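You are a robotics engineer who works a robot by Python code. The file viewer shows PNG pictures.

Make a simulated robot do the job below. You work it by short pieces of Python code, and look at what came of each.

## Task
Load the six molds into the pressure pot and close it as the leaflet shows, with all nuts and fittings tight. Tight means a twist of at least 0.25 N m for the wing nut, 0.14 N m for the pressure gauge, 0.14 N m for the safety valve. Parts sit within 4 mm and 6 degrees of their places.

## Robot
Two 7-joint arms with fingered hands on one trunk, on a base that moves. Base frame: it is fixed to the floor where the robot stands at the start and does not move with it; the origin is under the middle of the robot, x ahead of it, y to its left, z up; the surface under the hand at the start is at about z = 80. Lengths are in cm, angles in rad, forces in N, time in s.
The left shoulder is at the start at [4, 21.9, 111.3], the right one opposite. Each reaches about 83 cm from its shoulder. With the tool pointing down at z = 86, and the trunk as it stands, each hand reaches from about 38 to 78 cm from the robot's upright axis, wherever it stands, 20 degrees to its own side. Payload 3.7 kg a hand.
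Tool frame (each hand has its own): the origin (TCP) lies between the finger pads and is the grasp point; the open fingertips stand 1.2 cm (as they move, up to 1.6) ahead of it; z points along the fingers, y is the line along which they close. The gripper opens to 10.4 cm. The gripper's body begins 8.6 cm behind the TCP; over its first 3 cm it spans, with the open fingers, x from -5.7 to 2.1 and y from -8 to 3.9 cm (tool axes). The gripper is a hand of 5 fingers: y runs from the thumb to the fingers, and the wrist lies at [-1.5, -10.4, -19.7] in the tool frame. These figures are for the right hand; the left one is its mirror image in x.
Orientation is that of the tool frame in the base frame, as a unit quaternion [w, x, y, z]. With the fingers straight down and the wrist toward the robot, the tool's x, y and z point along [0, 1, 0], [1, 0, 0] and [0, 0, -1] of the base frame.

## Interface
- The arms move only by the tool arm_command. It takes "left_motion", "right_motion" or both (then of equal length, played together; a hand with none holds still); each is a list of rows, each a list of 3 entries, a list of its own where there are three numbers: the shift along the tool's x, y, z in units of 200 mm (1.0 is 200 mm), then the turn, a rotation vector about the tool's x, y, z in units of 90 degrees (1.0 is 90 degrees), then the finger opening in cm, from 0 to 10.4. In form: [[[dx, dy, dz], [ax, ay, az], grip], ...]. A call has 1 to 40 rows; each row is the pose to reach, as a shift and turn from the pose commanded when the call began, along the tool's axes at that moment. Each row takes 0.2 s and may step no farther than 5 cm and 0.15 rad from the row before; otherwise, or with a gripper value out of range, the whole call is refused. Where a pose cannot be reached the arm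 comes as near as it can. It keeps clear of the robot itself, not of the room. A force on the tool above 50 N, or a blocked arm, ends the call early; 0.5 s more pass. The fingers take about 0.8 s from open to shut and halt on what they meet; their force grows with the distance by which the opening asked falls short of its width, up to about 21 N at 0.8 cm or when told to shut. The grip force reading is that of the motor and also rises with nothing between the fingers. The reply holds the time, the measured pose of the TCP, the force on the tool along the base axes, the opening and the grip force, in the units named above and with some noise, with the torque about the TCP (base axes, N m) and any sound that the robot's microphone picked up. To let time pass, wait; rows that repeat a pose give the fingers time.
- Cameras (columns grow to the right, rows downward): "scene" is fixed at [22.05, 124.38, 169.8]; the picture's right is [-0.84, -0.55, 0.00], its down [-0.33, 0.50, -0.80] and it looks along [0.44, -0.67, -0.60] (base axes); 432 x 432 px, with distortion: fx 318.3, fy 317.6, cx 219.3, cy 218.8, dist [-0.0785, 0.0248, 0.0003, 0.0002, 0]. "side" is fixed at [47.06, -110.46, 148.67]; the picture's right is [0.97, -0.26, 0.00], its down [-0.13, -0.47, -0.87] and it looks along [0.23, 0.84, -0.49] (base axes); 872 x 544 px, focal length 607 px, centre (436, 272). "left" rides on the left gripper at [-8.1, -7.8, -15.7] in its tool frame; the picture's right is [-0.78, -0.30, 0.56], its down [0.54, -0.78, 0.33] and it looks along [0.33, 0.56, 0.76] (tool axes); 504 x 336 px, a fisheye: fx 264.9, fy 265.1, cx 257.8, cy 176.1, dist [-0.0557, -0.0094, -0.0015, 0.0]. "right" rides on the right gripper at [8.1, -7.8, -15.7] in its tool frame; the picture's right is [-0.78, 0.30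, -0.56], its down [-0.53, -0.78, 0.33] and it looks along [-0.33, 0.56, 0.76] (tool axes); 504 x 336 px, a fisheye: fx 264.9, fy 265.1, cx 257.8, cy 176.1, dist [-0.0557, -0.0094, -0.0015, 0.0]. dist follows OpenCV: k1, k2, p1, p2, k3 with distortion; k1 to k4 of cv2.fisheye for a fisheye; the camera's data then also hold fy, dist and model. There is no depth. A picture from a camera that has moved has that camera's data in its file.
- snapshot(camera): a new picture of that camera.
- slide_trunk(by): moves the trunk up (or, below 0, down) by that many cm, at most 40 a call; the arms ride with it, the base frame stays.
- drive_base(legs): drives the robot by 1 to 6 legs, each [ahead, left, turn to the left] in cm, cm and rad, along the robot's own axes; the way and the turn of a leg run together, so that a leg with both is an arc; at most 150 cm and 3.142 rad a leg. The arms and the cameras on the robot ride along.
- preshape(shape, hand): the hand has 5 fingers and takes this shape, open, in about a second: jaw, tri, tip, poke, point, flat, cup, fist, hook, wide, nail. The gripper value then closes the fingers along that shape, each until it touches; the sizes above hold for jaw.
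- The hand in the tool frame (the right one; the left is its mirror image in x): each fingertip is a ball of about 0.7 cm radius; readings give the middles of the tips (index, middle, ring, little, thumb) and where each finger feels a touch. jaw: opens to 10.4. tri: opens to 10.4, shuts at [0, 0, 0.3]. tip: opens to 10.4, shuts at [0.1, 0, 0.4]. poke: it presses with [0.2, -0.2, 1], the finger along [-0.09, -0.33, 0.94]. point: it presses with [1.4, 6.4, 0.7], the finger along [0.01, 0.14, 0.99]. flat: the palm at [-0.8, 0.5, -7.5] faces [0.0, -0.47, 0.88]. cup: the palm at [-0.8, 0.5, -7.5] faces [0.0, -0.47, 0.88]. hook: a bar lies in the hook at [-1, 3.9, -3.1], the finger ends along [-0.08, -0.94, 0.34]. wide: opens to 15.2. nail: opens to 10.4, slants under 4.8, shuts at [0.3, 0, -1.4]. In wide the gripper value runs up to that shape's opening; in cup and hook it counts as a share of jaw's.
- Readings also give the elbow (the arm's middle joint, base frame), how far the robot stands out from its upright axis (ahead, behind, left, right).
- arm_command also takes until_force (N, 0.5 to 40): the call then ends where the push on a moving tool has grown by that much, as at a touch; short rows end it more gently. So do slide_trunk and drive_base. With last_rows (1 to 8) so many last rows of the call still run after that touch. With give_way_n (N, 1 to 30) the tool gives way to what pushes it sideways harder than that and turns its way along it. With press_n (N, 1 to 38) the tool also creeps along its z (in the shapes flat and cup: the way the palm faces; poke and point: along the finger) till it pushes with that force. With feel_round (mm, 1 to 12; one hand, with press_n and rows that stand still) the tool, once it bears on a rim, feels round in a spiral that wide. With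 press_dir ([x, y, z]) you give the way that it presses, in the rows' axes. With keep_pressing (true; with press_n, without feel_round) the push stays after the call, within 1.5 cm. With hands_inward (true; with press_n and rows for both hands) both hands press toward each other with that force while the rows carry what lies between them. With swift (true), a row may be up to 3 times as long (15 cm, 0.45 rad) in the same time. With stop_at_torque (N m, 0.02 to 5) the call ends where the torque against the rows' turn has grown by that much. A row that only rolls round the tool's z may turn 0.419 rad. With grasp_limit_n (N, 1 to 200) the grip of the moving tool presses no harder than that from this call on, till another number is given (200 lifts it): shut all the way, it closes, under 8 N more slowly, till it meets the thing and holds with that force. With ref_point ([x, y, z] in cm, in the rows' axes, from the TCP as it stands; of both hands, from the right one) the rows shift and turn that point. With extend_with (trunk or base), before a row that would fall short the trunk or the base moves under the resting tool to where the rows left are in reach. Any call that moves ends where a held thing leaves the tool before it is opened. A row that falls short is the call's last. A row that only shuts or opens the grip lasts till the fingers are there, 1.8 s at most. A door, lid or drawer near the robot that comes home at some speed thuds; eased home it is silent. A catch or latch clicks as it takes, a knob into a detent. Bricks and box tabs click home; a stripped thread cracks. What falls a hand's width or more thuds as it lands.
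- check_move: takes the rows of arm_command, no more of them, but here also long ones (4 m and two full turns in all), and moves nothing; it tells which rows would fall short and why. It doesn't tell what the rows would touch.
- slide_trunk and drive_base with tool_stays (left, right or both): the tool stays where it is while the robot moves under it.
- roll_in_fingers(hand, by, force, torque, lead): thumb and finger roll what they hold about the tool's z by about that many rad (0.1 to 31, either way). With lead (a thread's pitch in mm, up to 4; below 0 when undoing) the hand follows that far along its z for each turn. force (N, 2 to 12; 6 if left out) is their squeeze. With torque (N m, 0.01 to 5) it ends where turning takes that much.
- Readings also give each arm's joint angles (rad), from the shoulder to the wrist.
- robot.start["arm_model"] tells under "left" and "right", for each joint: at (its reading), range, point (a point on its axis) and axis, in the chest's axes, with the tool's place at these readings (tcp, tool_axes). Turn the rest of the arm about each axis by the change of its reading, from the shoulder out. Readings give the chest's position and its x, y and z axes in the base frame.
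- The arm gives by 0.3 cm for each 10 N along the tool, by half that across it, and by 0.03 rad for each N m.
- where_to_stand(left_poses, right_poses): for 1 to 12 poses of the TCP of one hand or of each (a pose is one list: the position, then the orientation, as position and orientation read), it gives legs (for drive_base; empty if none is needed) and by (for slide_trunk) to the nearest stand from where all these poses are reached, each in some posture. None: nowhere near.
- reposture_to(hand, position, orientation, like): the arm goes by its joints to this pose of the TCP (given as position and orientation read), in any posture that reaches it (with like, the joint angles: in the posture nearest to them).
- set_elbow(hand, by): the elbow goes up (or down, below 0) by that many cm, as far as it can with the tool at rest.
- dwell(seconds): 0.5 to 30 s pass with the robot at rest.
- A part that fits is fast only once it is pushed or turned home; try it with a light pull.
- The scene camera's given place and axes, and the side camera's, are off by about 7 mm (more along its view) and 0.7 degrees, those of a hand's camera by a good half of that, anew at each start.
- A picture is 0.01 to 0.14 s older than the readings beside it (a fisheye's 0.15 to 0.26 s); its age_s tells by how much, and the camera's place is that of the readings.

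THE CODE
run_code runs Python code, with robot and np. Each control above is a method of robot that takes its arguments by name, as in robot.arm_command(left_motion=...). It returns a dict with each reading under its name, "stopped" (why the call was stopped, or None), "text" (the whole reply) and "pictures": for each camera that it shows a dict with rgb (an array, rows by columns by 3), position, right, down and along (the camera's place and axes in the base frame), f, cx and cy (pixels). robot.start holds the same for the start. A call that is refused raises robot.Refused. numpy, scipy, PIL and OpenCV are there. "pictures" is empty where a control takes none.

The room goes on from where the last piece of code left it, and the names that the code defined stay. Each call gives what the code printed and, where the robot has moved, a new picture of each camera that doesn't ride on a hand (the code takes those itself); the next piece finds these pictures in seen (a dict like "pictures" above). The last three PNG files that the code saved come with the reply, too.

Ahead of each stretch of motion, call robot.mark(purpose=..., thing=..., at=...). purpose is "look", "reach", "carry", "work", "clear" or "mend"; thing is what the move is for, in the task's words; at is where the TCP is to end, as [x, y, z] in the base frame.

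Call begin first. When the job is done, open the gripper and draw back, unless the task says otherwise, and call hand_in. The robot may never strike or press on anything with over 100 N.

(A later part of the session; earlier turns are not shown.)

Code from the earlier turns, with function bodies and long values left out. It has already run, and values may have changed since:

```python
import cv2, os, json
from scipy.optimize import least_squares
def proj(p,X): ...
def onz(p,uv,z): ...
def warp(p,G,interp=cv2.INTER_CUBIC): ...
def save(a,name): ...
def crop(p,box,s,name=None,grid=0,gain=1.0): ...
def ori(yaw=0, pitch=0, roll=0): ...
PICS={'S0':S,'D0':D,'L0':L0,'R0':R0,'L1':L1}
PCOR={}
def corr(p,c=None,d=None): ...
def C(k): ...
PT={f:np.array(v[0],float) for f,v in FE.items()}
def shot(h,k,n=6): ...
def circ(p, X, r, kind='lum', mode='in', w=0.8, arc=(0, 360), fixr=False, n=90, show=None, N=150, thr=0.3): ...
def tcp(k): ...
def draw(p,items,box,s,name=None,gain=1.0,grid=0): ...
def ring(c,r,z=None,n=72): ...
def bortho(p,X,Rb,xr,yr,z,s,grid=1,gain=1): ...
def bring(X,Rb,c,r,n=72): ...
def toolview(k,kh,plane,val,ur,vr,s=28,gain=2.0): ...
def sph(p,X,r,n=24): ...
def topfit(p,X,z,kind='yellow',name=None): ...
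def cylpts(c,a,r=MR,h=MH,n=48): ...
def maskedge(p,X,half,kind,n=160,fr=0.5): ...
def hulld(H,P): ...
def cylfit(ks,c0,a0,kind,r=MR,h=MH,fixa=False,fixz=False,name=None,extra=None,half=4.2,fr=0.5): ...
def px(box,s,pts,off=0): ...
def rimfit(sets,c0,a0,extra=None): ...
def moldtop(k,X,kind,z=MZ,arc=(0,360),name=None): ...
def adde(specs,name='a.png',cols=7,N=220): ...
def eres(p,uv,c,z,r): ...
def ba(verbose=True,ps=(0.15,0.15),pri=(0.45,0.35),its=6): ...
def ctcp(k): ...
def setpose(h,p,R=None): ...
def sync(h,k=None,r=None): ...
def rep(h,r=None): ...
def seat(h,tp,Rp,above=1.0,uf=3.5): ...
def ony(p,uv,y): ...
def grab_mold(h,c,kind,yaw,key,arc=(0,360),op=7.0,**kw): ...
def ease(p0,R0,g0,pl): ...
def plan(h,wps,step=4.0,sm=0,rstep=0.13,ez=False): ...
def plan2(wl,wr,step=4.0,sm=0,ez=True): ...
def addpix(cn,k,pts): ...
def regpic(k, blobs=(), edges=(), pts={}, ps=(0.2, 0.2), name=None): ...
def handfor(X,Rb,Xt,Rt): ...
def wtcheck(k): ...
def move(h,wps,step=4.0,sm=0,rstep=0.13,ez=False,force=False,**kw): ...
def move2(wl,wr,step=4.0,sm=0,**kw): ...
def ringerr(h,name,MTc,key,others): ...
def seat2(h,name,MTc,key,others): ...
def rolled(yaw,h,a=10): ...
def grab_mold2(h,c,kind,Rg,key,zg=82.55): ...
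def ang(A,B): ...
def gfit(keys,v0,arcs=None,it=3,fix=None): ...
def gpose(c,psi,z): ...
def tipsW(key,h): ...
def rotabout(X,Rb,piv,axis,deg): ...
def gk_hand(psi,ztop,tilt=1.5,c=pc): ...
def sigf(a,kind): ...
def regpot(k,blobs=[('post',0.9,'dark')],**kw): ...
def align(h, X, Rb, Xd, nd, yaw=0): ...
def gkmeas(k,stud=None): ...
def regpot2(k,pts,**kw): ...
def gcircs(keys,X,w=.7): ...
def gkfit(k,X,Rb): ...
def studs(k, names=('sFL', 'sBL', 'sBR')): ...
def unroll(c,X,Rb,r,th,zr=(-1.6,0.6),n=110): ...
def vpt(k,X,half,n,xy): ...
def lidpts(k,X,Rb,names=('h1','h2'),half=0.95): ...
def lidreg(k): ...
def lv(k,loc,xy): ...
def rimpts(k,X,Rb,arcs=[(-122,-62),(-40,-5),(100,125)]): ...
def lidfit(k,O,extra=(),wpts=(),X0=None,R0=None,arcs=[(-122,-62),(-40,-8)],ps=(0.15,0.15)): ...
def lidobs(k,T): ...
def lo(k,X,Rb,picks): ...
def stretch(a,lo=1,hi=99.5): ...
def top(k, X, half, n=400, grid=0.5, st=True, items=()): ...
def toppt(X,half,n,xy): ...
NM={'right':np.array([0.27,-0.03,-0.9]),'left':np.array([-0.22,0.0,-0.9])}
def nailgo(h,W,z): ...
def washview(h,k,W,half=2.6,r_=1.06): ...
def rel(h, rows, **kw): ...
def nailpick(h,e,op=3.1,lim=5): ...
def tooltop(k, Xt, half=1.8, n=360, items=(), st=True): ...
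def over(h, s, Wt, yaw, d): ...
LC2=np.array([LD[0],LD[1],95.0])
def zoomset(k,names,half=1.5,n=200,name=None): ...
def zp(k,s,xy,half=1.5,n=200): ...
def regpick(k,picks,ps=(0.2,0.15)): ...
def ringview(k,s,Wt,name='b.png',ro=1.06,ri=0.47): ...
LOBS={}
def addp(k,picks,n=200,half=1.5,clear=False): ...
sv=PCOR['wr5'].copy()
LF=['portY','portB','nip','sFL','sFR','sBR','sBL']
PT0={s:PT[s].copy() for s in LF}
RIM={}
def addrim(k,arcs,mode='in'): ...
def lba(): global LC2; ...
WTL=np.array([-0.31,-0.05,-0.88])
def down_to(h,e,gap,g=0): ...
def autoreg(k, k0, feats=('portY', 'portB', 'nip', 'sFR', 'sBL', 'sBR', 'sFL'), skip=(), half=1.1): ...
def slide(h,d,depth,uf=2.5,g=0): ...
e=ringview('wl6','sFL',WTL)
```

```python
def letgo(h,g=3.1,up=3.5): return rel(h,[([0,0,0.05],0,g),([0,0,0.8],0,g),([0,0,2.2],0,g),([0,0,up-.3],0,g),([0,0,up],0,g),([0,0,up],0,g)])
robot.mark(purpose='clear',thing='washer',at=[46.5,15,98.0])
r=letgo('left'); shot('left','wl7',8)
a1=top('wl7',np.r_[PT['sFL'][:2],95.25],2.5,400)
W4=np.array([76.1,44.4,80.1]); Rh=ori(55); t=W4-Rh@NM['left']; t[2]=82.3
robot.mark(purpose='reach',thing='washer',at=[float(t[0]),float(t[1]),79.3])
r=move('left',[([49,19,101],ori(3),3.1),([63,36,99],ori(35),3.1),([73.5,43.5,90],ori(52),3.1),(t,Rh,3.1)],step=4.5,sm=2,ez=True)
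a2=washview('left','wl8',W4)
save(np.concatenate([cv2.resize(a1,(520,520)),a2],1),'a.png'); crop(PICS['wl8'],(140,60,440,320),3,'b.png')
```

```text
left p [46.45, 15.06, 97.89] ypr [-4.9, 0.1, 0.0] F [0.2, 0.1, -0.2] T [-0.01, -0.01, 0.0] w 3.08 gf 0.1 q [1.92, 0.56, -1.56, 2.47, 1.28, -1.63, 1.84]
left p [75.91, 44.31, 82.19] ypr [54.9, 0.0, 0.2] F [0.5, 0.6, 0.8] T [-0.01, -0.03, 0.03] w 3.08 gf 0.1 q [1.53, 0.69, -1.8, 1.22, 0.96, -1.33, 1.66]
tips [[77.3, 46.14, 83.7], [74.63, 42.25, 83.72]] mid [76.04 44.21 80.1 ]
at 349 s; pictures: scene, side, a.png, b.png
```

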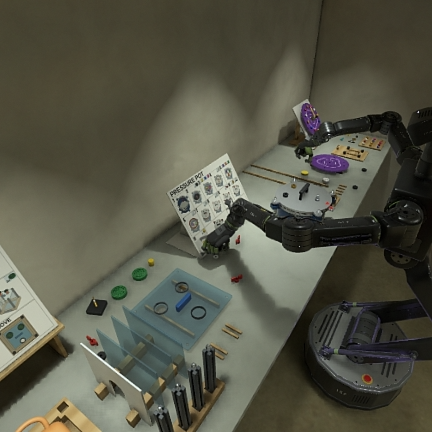

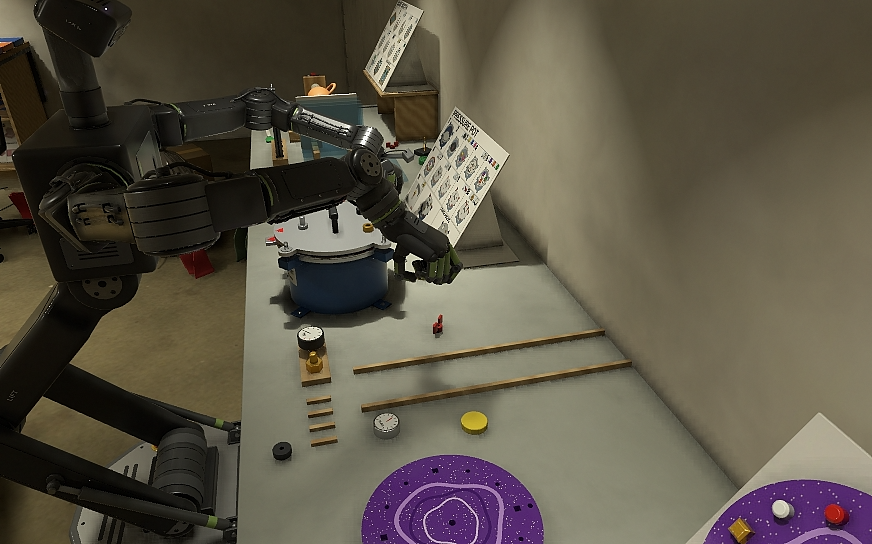

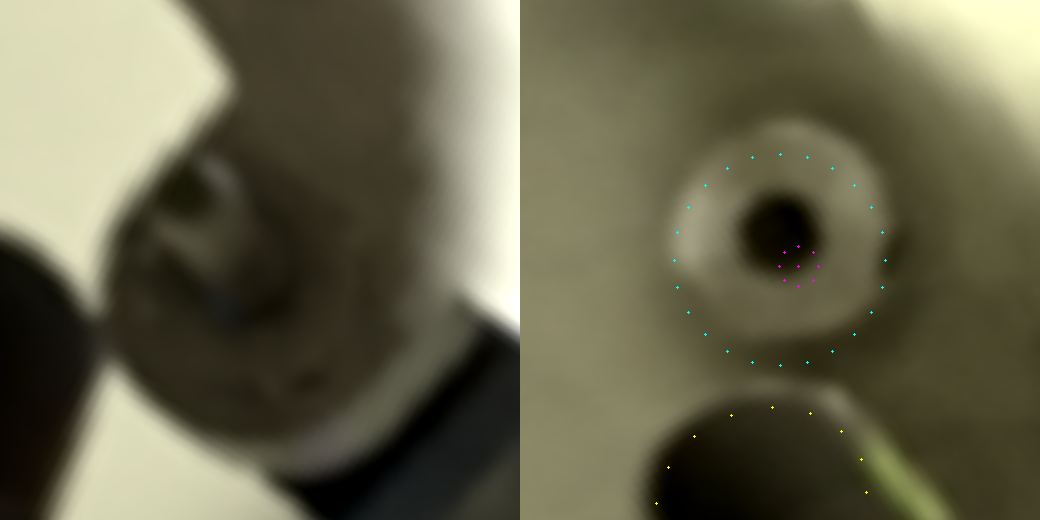

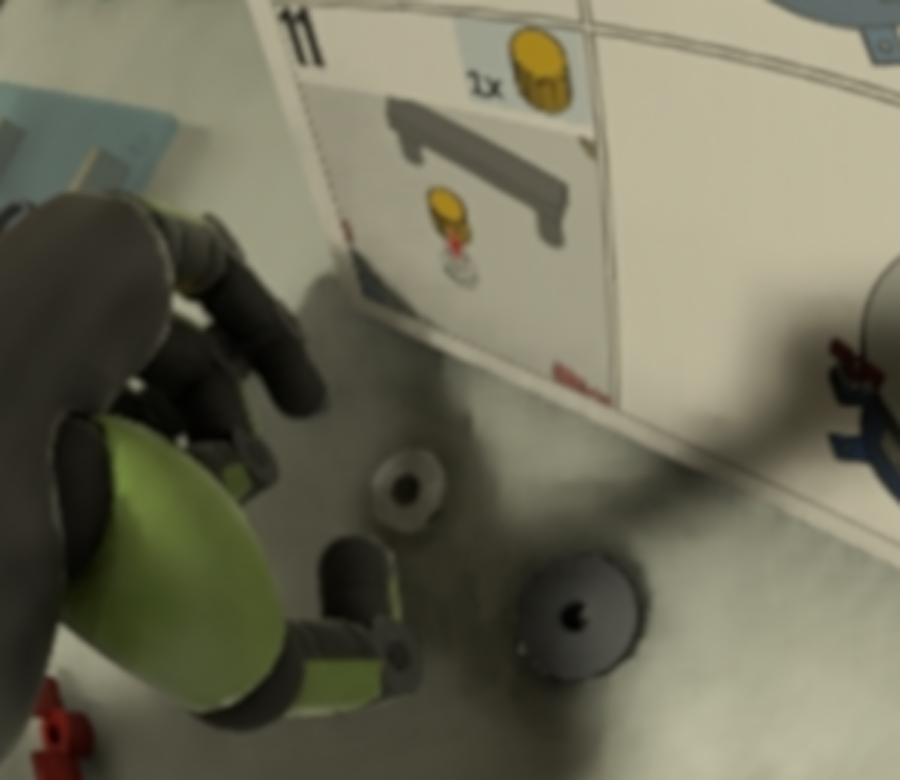

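```python
p,R=tcp('wl8'); dz=79.7-p[2]
r=down_to('left',np.array([0.32,0.1,dz]),0,g=3.1)
W4=toppt(W4,2.6,520,(262,229))
save(washview('left','wl9',W4),'a.png')
```

```text
left p [76.32, 44.5, 79.81] ypr [55.0, -0.0, 0.1] F [0.1, -0.5, 0.7] T [-0.02, -0.01, 0.0] w 3.08 gf 0.0 q [1.49, 0.66, -1.82, 1.17, 0.96, -1.27, 1.67]
      {'left_mean force': [-0.2, -0.04, -0.26]}
tips [[77.8, 46.35, 81.24], [75.14, 42.45, 81.25]] mid [76.54 44.41 80.1 ]
at 350 s; pictures: scene, side, a.png
```

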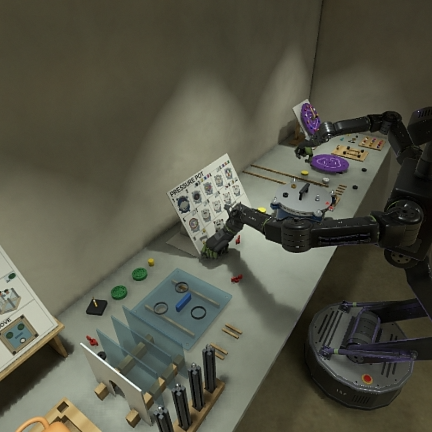

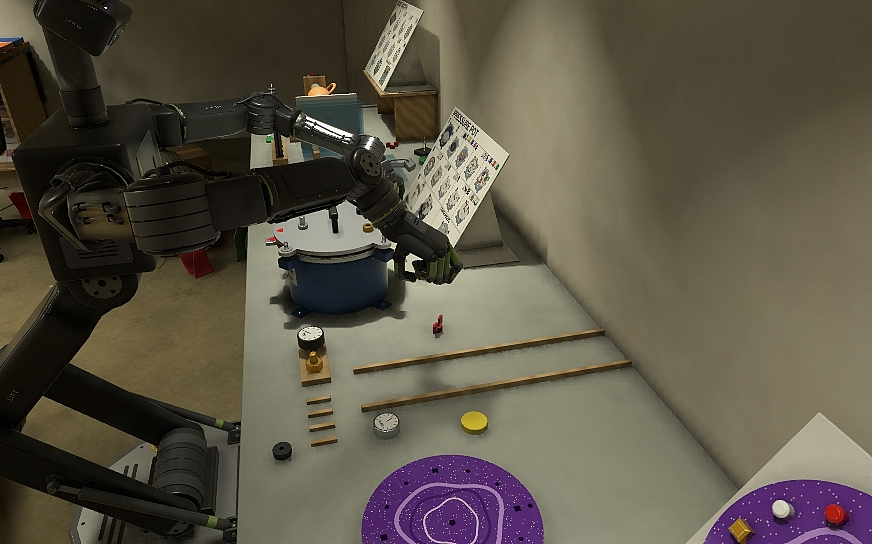

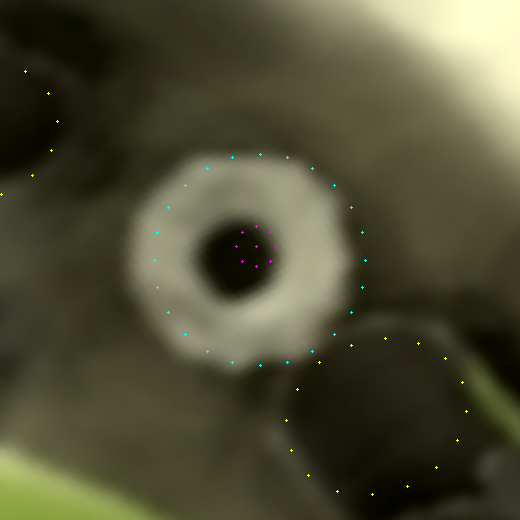

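```python
r=nailpick('left',[-0.14,0.12])
shot('left','wl10',8)
save(tooltop('wl10',WTL,half=2.7,n=540,items=[(ring(WTL,1.06,n=24),(0,255,255)),(ring(WTL,0.47,n=12),(0,255,255))]),'a.png')
t,Rh=over('left','sBR',WTL,-15,2.4)
wl=[([74.5,43,88],ori(52),None),([69,33,99],ori(35),None),([67,15,103],ori(10),None),([65.5,-1,102],ori(-12),None),(t,Rh,None)]
print(robot.check_move(left_motion=plan('left',wl,4.5,2,0.13,True))['text'][:400])
```

```text
left p [76.26, 44.6, 79.39] ypr [55.0, 0.0, 0.1] F [0.7, 0.9, 2.7] T [0.03, -0.03, -0.03] w 3.13 gf 0.1 q [1.48, 0.66, -1.82, 1.16, 0.95, -1.27, 1.68]
      {'left_mean force': [0.03, 0.23, 0.81], 'left_touch': [[-0.58, 1.93, -0.66], None, None, None, [-0.24, -2.37, -0.7]]}
clock: 351.5
left p [76.27, 44.58, 79.42] ypr [55.0, 0.0, 0.1] F [0.6, 0.4, 3.7] T [0.03, 0.0, 0.01] w 1.62 gf 2.8 q [1.48, 0.66, -1.82, 1.16, 0.95, -1.27, 1.68]
      {'left_mean force': [0.6, 0.52, 2.33], 'left_touch': [[-0.44, 0.89, -0.69], None, None, None, [0.12, -1.37, -0.67]]}
left p [76.45, 44.7, 82.16] ypr [55.0, -0.0, 0.2] F [0.2, 0.5, 0.4] T [-0.04, -0.01, 0.03] w 1.43 gf 4.6 q [1.53, 0.68, -1.8, 1.19, 0.97, -1.32, 1.65]
      {'left_touch': [[0.08, 0.93, -0.67], None, None, None, [0.14, -1.18, -0.71]]}
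every row is in reach
left fingertips at the last pose, as now bent (base frame): [[66.0, -5.3, 99.7], [64.6, -3.7, 104.1], [64.8, -2.1, 104.7], [65.1, -0.9, 105.3], [63.0, -4.5, 99.8]]
at 354 s; pictures: scene, side, a.png
```

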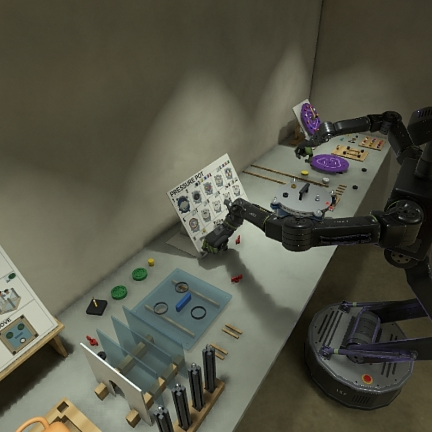

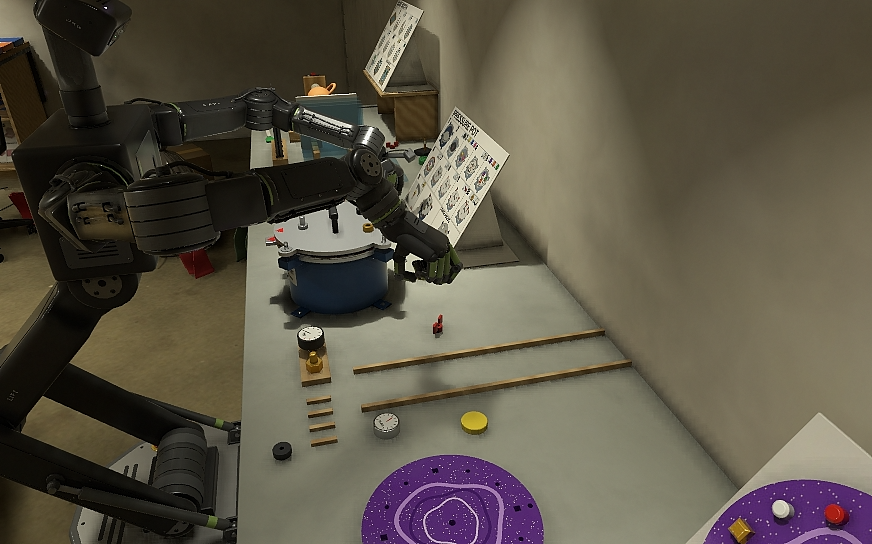

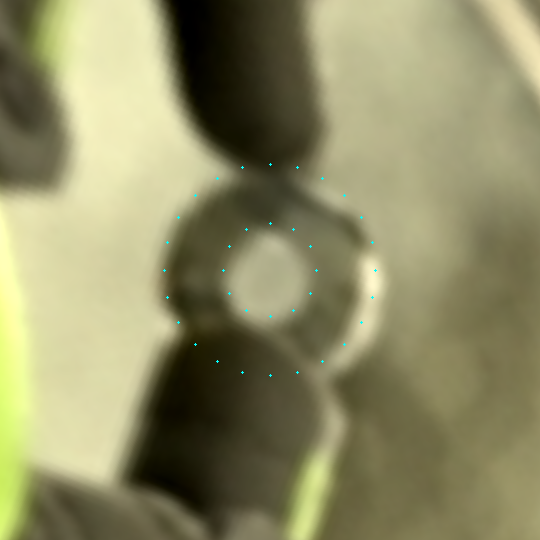

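```python
WTL=np.array([-0.26,-0.08,-0.88])
robot.mark(purpose='carry',thing='washer',at=[float(t[0]),float(t[1]),94.4])
r=move('left',wl,step=4.5,sm=2,ez=True)
shot('left','wl11',10)
its=[(ring(LC2,12.05,n=100),(0,255,255))]+[(PT[s],(0,255,0)) for s in LF]
draw(C('wl11'),its,np.array((130,60,470,336)),3,'a.png')
e=ringview('wl11','sBR',WTL)
```

```text
left p [64.75, -4.69, 98.43] ypr [-14.8, 0.2, 0.1] F [-0.2, 0.0, -0.1] T [0.01, 0.01, -0.01] w 1.42 gf 4.7 q [1.78, -0.01, -1.59, 1.4, 1.18, -1.34, 1.23]
      {'left_touch': [[0.11, 0.84, -0.76], None, None, None, [0.12, -1.11, -0.74]]}
stud minus ring centre [ 0.11  0.1  -2.59]
at 359 s; pictures: scene, side, a.png, b.png
```

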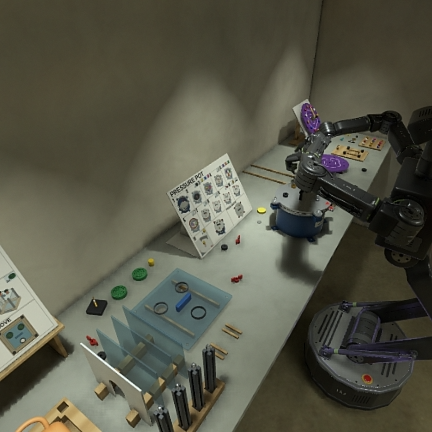

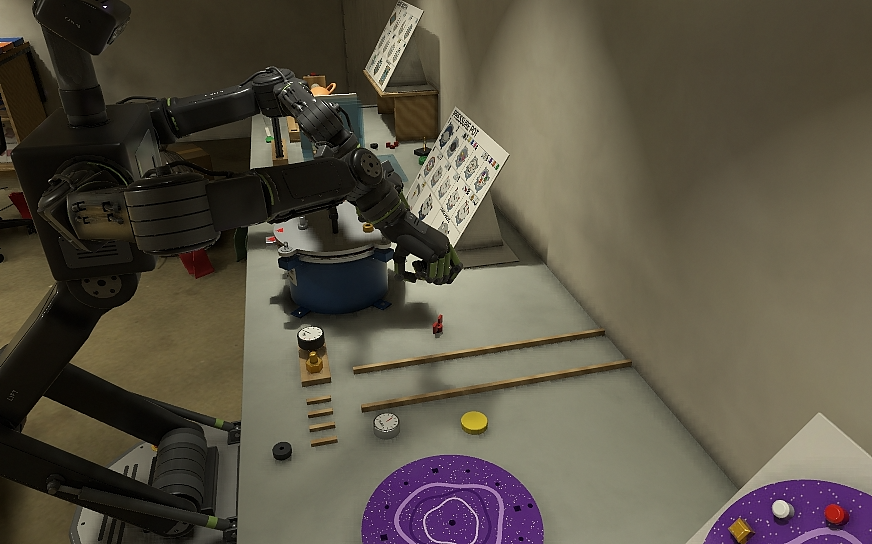

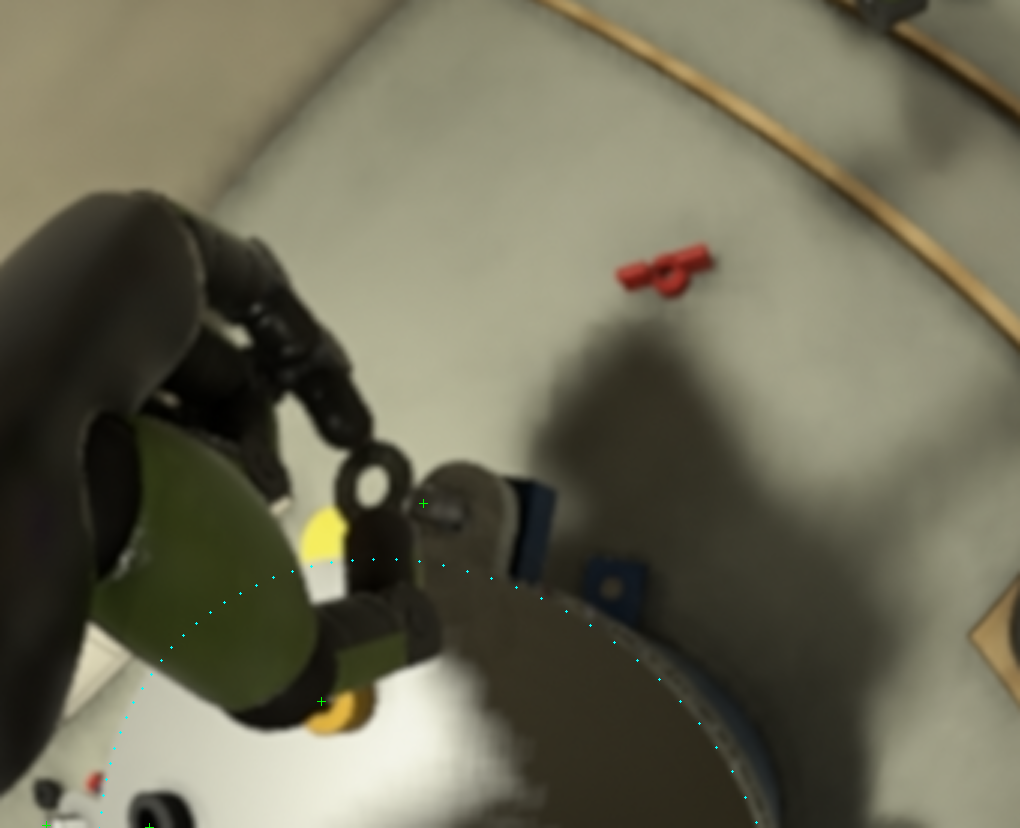

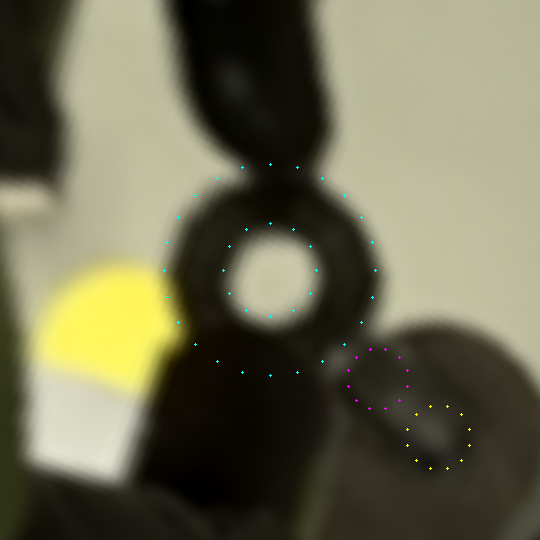

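```python
def studzoom(k,s,name='a.png',zb=95.02):
    out=[]
    for z,r_ in ((PT[s][2],0.36),(zb,0.45)):
        X=np.r_[PT[s][:2],z]; c=C(k); n=400; half=2.0; xs=np.linspace(half,-half,n)
        G=np.stack(list(np.meshgrid(X[0]+xs,X[1]+xs,indexing='ij'))+[np.full((n,n),z)],-1); a=warp(c,G); m=a[140:260,140:260]
        lo_,hi_=np.percentile(m,1)-4,np.percentile(m,99)+8; a=np.ascontiguousarray(np.clip((a-lo_)/(hi_-lo_)*255,0,255).astype(np.uint8))
        for rr in (r_,1.6 if z==zb else r_):
            for q in ring(X,rr,n=16 if rr<1 else 32):
                i,j=((half-(q[:2]-X[:2]))/(2*half)*(n-1)+.5).astype(int); cv2.circle(a,(int(j),int(i)),1,(0,255,255),-1)
        out.append(a)
    save(np.concatenate(out,1),name)
studzoom('wl11','sBR')
```

```text
at 359 s; pictures: a.png
```

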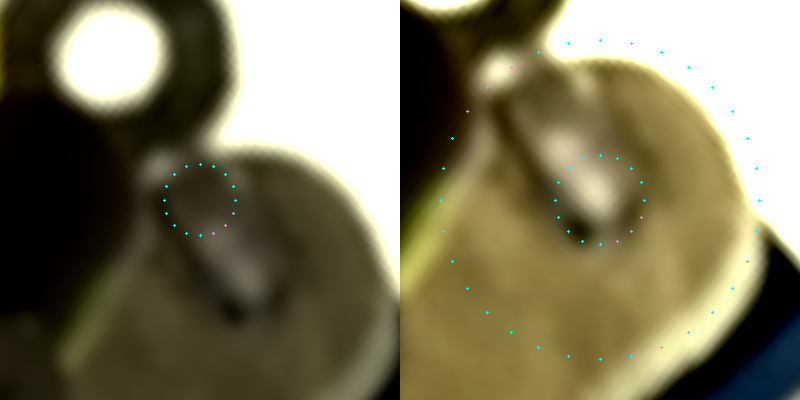

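```python
e=e+np.array([0.02,0.04,0])
r=down_to('left',e,0.22+0.25)
shot('left','wl12',10); autoreg('wl12','wl11',feats=('portY','portB')); e=ringview('wl12','sBR',WTL); studzoom('wl12','sBR')
```

```text
left p [64.74, -4.49, 96.24] ypr [-14.8, 0.2, 0.1] F [0.7, 0.2, 1.7] T [-0.01, -0.01, -0.01] w 1.42 gf 5.0 q [1.74, -0.0, -1.62, 1.42, 1.14, -1.31, 1.25]
      {'left_mean force': [0.33, 0.13, 1.14], 'left_touch': [[0.07, 0.87, -0.78], None, None, None, [0.11, -1.1, -0.69]]}
wl12 pcor [0.0, 0.0, 0.0, 0.0, 0.0, 0.0] {} true tcp [64.79, -4.47, 96.25]
stud minus ring centre [ 0.1  -0.12 -0.43]
at 360 s; pictures: scene, side, b.png, a.png
```

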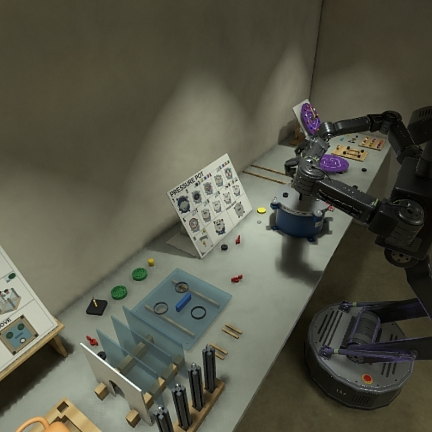

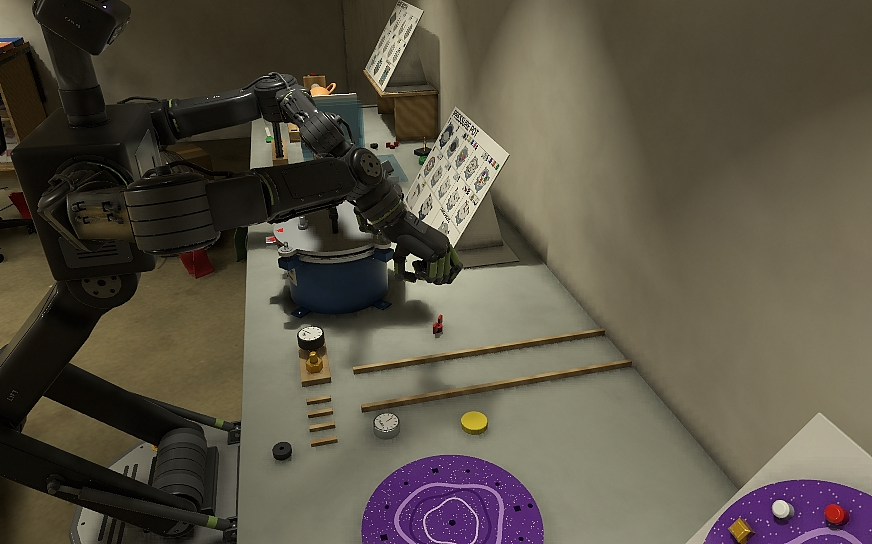

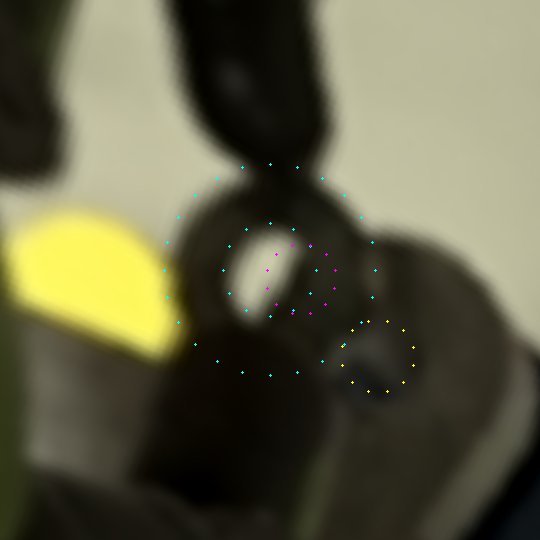

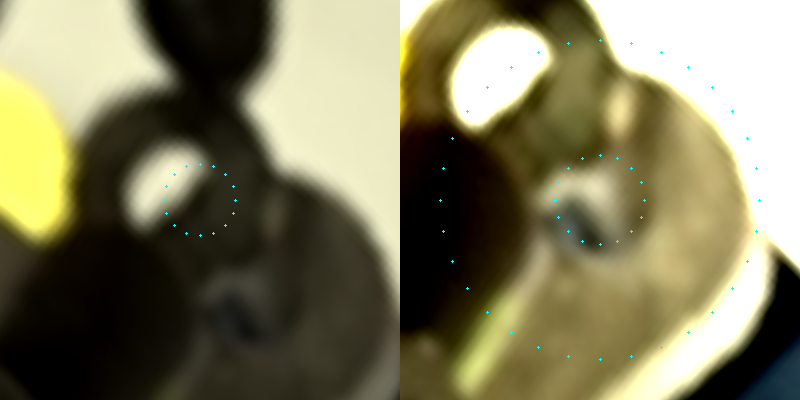

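```python
r=slide('left',[0.04,-0.09],1.8)
shot('left','wl13',8); e=ringview('wl13','sBR',WTL)
```

```text
left p [64.94, -4.46, 96.17] ypr [-14.8, 0.2, 0.1] F [0.8, 0.2, 1.2] T [-0.03, -0.03, 0.01] w 1.43 gf 4.9 q [1.74, -0.01, -1.61, 1.41, 1.13, -1.31, 1.25]
     stopped in row 3 (left hand): the force on the tool changed by as much as was asked; the commanded pose now lies on the row's line, as far along as the tool got {'left_touch': [[0.08, 0.84, -0.8], None, None, None, [-0.05, -1.15, -0.73]]}
stud minus ring centre [-0.02 -0.1  -0.32]
at 361 s; pictures: scene, side, b.png
```

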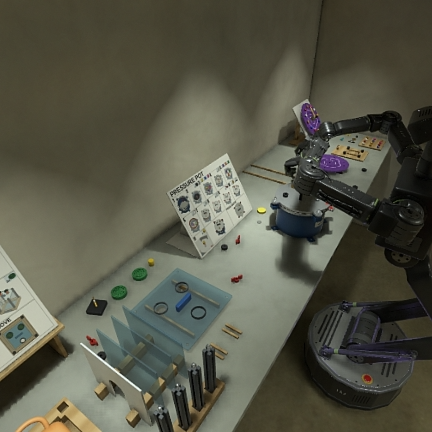

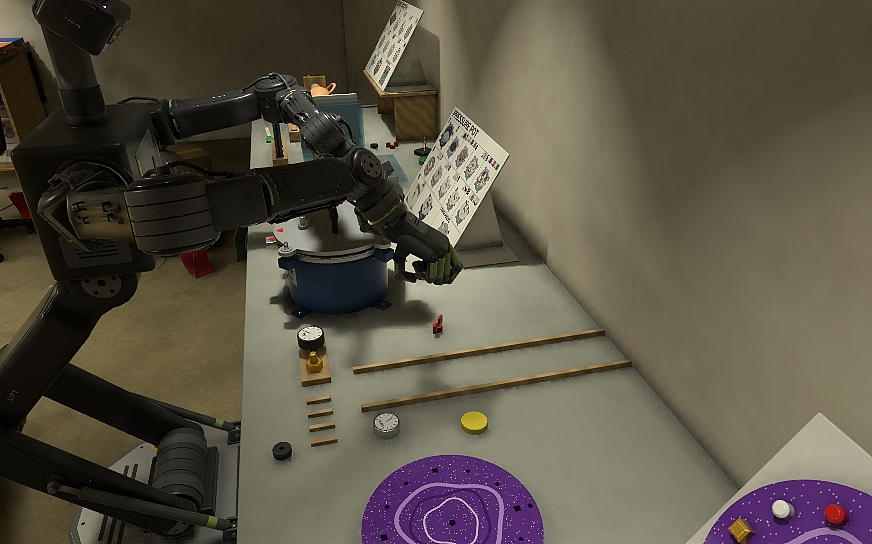

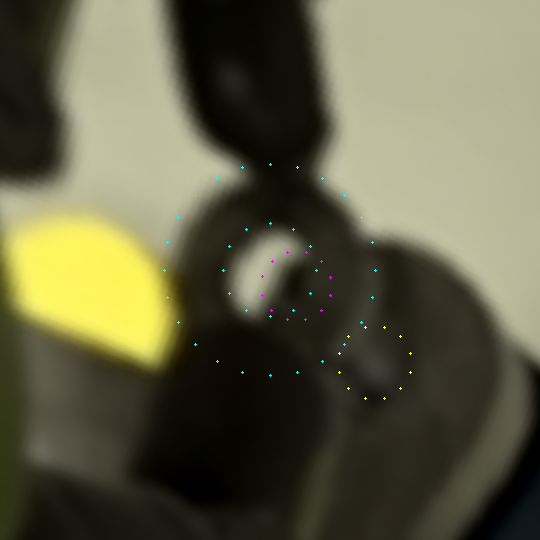

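```python
d=[-0.06,-0.13]
rows=[([d[0]*.4,d[1]*.4,0.12],0,0),([d[0],d[1],0.12],0,0)]+[([d[0],d[1],-z],0,0) for z in (0.0,0.13,0.28,0.45,0.65,0.9,1.15,1.4,1.55,1.55)]
r=rel('left',rows,until_force=2.5)
shot('left','wl14',8); e=ringview('wl14','sBR',WTL)
```

```text
left p [64.77, -4.63, 96.21] ypr [-14.8, 0.1, 0.1] F [0.1, -0.6, 1.4] T [-0.01, -0.03, 0.01] w 1.37 gf 4.8 q [1.74, -0.01, -1.61, 1.41, 1.13, -1.32, 1.25]
     stopped in row 6 (left hand): the force on the tool changed by as much as was asked; the commanded pose now lies on the row's line, as far along as the tool got {'left_touch': [[0.04, 0.87, -0.85], None, None, None, [0.12, -1.26, -0.71]]}
stud minus ring centre [ 0.13 -0.04 -0.37]
at 363 s; pictures: scene, side, b.png
```

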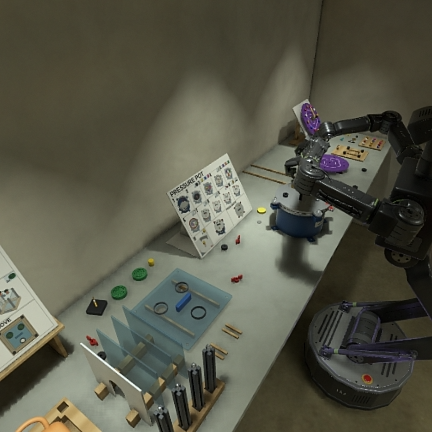

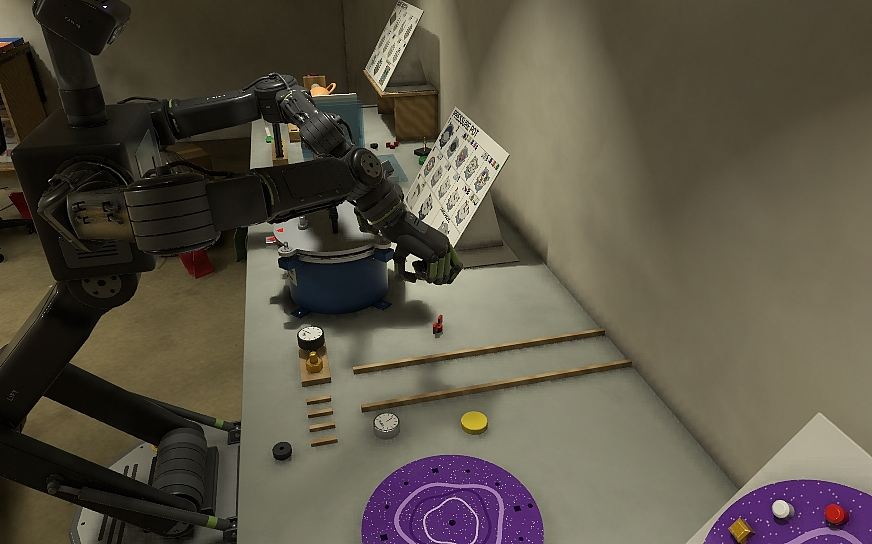

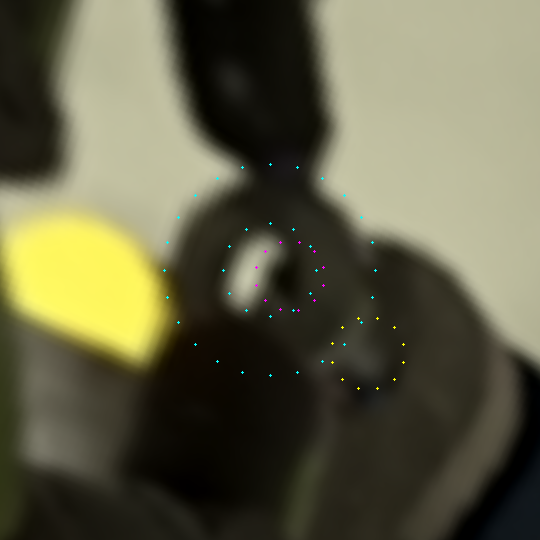

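```python
def tz(k,Wt,half=1.5,n=390,gam=0.55):
    c=C(k); p,R=ctcp(k); xs=np.linspace(half,-half,n); Y,X=np.meshgrid(Wt[1]+xs,Wt[0]+xs,indexing='ij'); G=p+np.stack([X,Y,np.full((n,n),Wt[2])],-1)@R.T
    a=warp(c,G); a=np.clip((a-a.min())/(a.max()-a.min()),0,1)**gam*255; a=np.ascontiguousarray(a.astype(np.uint8))
    for q in np.r_[ring(Wt,1.06,n=24),ring(Wt,0.45,n=12)]:
        j,i=((half-(q[:2]-Wt[:2]))/(2*half)*(n-1)+.5).astype(int); cv2.circle(a,(int(j),int(i)),1,(0,255,255),-1)
    cv2.putText(a,k,(3,14),0,0.5,(255,255,0),1); return a
shot('left','wl14',20)
save(np.concatenate([np.concatenate([tz(k,WTL) for k in ('wl11','wl12','wl13')],1),np.concatenate([tz('wl14',WTL),tz('wl4',np.array([-0.31,-0.05,-0.88])),tz('wl5',np.array([-0.31,-0.05,-0.88]))],1)],0),'a.png')
```

```text
at 363 s; pictures: a.png
```

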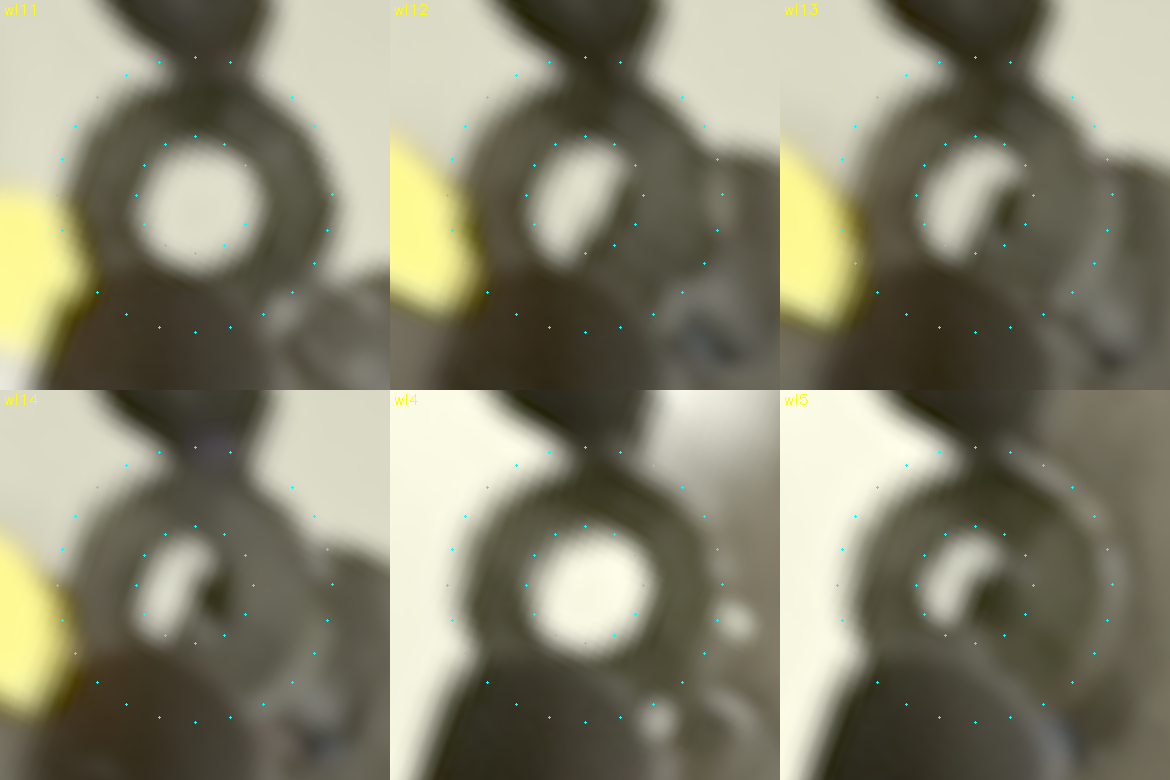

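```python
d=[-0.03,-0.14]
rows=[([d[0]*.4,d[1]*.4,0.1],0,0),([d[0],d[1],0.1],0,0)]+[([d[0],d[1],-z],0,0) for z in (0.0,0.13,0.28,0.45,0.65,0.9,1.15,1.4,1.55,1.55)]
r=rel('left',rows,until_force=2.5)
shot('left','wl15',12); save(np.concatenate([tz('wl14',WTL),tz('wl15',WTL)],1),'a.png')
```

```text
left p [64.81, -4.88, 94.83] ypr [-14.8, 0.2, 0.1] F [0.5, 0.2, -0.6] T [0.0, -0.03, 0.01] w 1.31 gf 4.9 q [1.71, -0.02, -1.63, 1.4, 1.11, -1.3, 1.26]
      {'left_touch': [[0.05, 0.98, -0.86], None, None, None, [0.03, -1.14, -0.71]]}
at 365 s; pictures: scene, side, a.png
```

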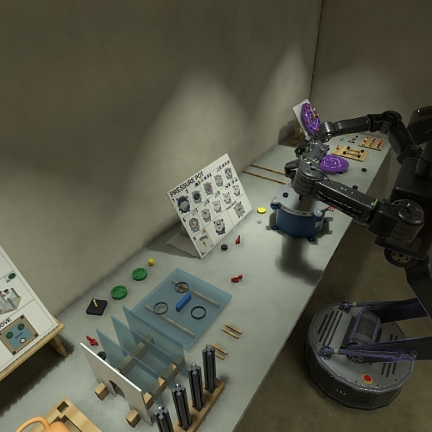

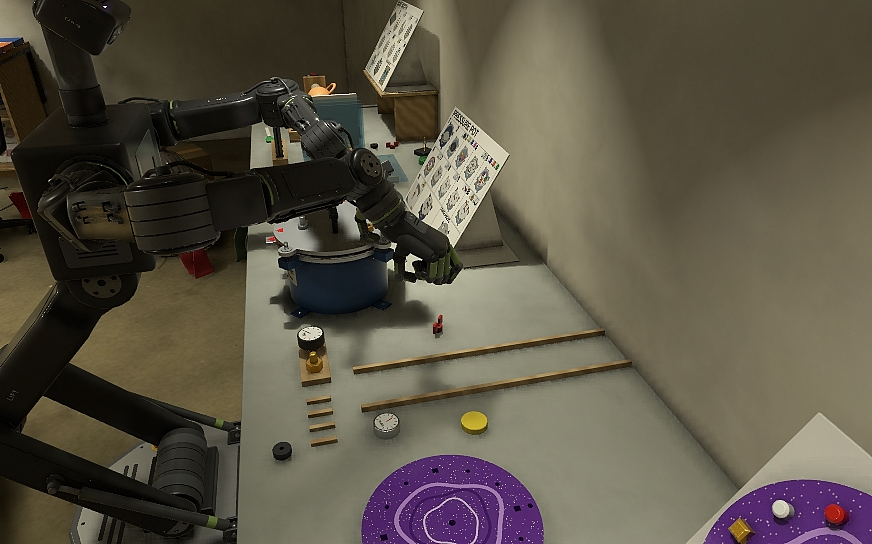

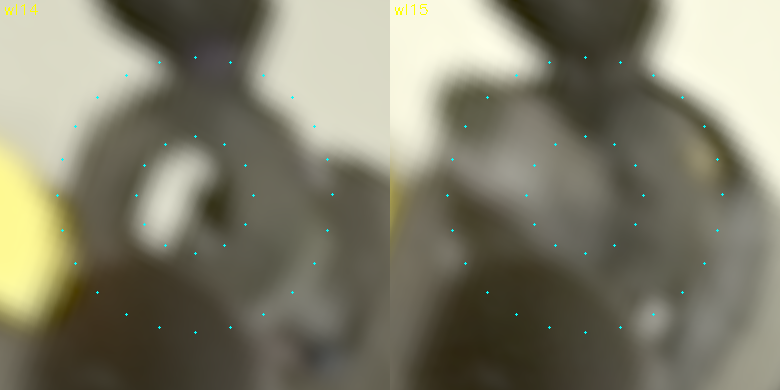

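```python
r=rel('left',[([0,0,-0.2],0,0)],until_force=3)
robot.mark(purpose='clear',thing='washer',at=[64.8,-4.9,98.0])
r=letgo('left'); shot('left','wl16',8)
a1=top('wl16',np.r_[PT['sBR'][:2],95.25],2.5,520)
W1=np.array([72.1,14.4,80.1]); Rh=ori(-93); t=W1-Rh@NM['left']; t[2]=82.3
robot.mark(purpose='reach',thing='washer',at=[float(t[0]),float(t[1]),79.3])
r=move('left',[([66,-2,101.5],ori(-25),3.1),([70.5,9,103.5],ori(-65),3.1),([73,15,101],ori(-92),3.1),([72.8,15,94],Rh,3.1),([72.5,14.7,87],Rh,3.1),(t,Rh,3.1)],step=4,sm=1,ez=True,until_force=None) if False else move('left',[([66,-2,101.5],ori(-25),3.1),([70.5,9,103.5],ori(-65),3.1),([73,15,101],ori(-92),3.1),([72.8,15,94],Rh,3.1),([72.5,14.7,87],Rh,3.1),(t,Rh,3.1)],step=3.5,sm=1,ez=True)
a2=washview('left','wl17',W1)
save(np.concatenate([a1,a2],1),'a.png'); save(cv2.resize(PICS['wl17']['rgb'],None,fx=2,fy=2,interpolation=cv2.INTER_CUBIC),'b.png')
```

```text
left p [64.84, -4.86, 94.54] ypr [-14.8, 0.2, 0.1] F [0.8, 1.5, 1.6] T [0.03, 0.02, -0.02] w 1.31 gf 5.1 q [1.71, -0.02, -1.63, 1.41, 1.1, -1.3, 1.27]
      {'left_touch': [[0.11, 0.96, -0.78], None, None, None, [-0.01, -1.19, -0.74]]}
left p [64.76, -4.77, 97.96] ypr [-14.8, 0.2, 0.1] F [0.4, 0.2, -0.5] T [0.01, -0.02, 0.0] w 3.2 gf 0.0 q [1.76, -0.02, -1.58, 1.39, 1.15, -1.35, 1.22]
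left p [72.21, 14.32, 82.34] ypr [-93.1, 0.0, -0.2] F [0.0, -0.2, -0.3] T [-0.02, 0.01, 0.0] w 3.2 gf 0.1 q [1.31, 0.26, -1.25, 0.79, 1.81, -1.3, -1.21]
tips [[71.91, 12.03, 83.75], [72.13, 16.69, 83.92]] mid [71.95 14.35 80.1 ]
at 373 s; pictures: scene, side, a.png, b.png
```

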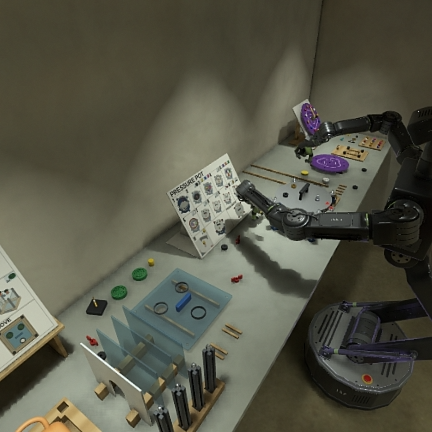

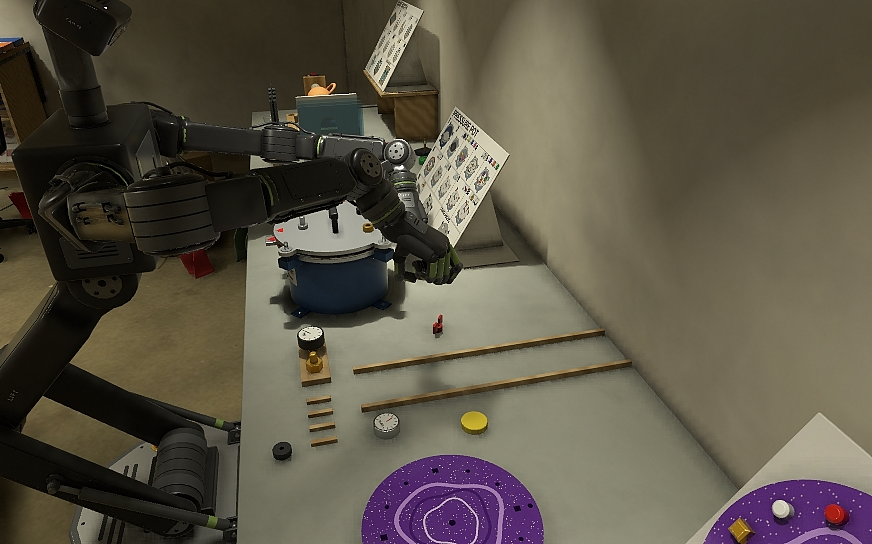

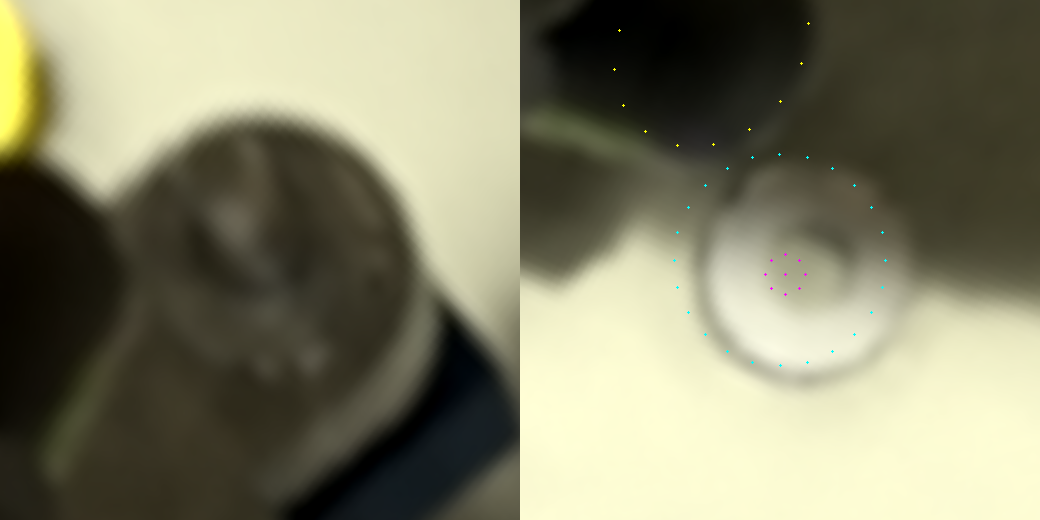

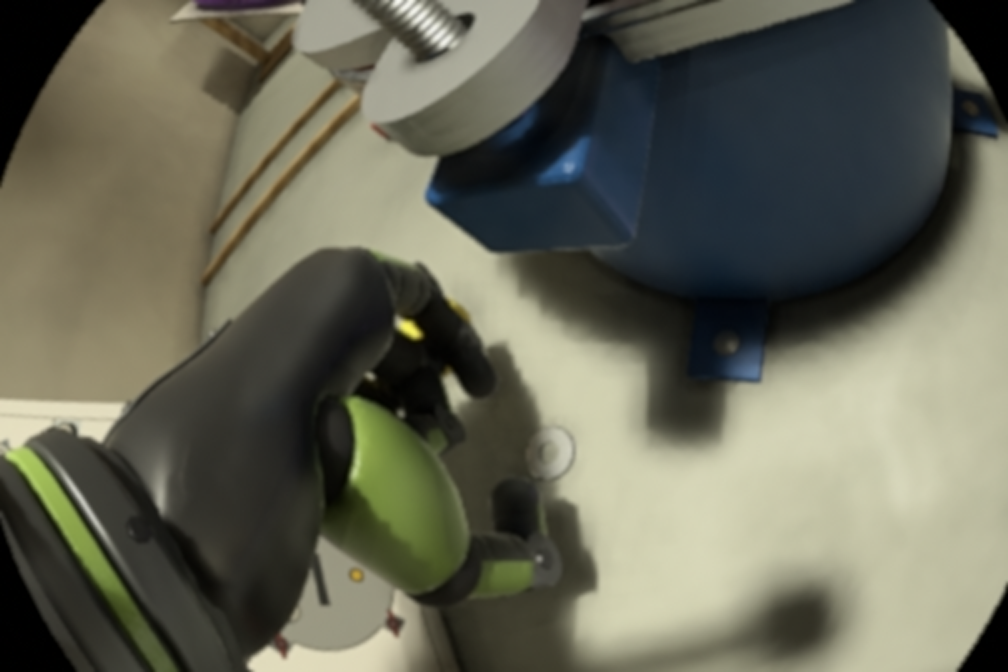

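```python
p,R=tcp('wl17'); dz=79.7-p[2]
r=down_to('left',np.array([0.06,-0.13,dz]),0,g=3.1)
W1=toppt(W1,2.6,520,(287,268))
save(washview('left','wl18',W1),'a.png')
```

```text
left p [72.45, 14.26, 79.56] ypr [-93.1, 0.0, -0.1] F [0.4, -0.4, 0.3] T [0.01, 0.0, -0.01] w 3.2 gf 0.1 q [1.27, 0.23, -1.27, 0.72, 1.82, -1.26, -1.28]
      {'left_mean force': [0.29, 0.12, 0.08]}
tips [[72.1, 12.0, 80.95], [72.33, 16.66, 81.12]] mid [72.15 14.32 80.1 ]
at 374 s; pictures: scene, side, a.png
```

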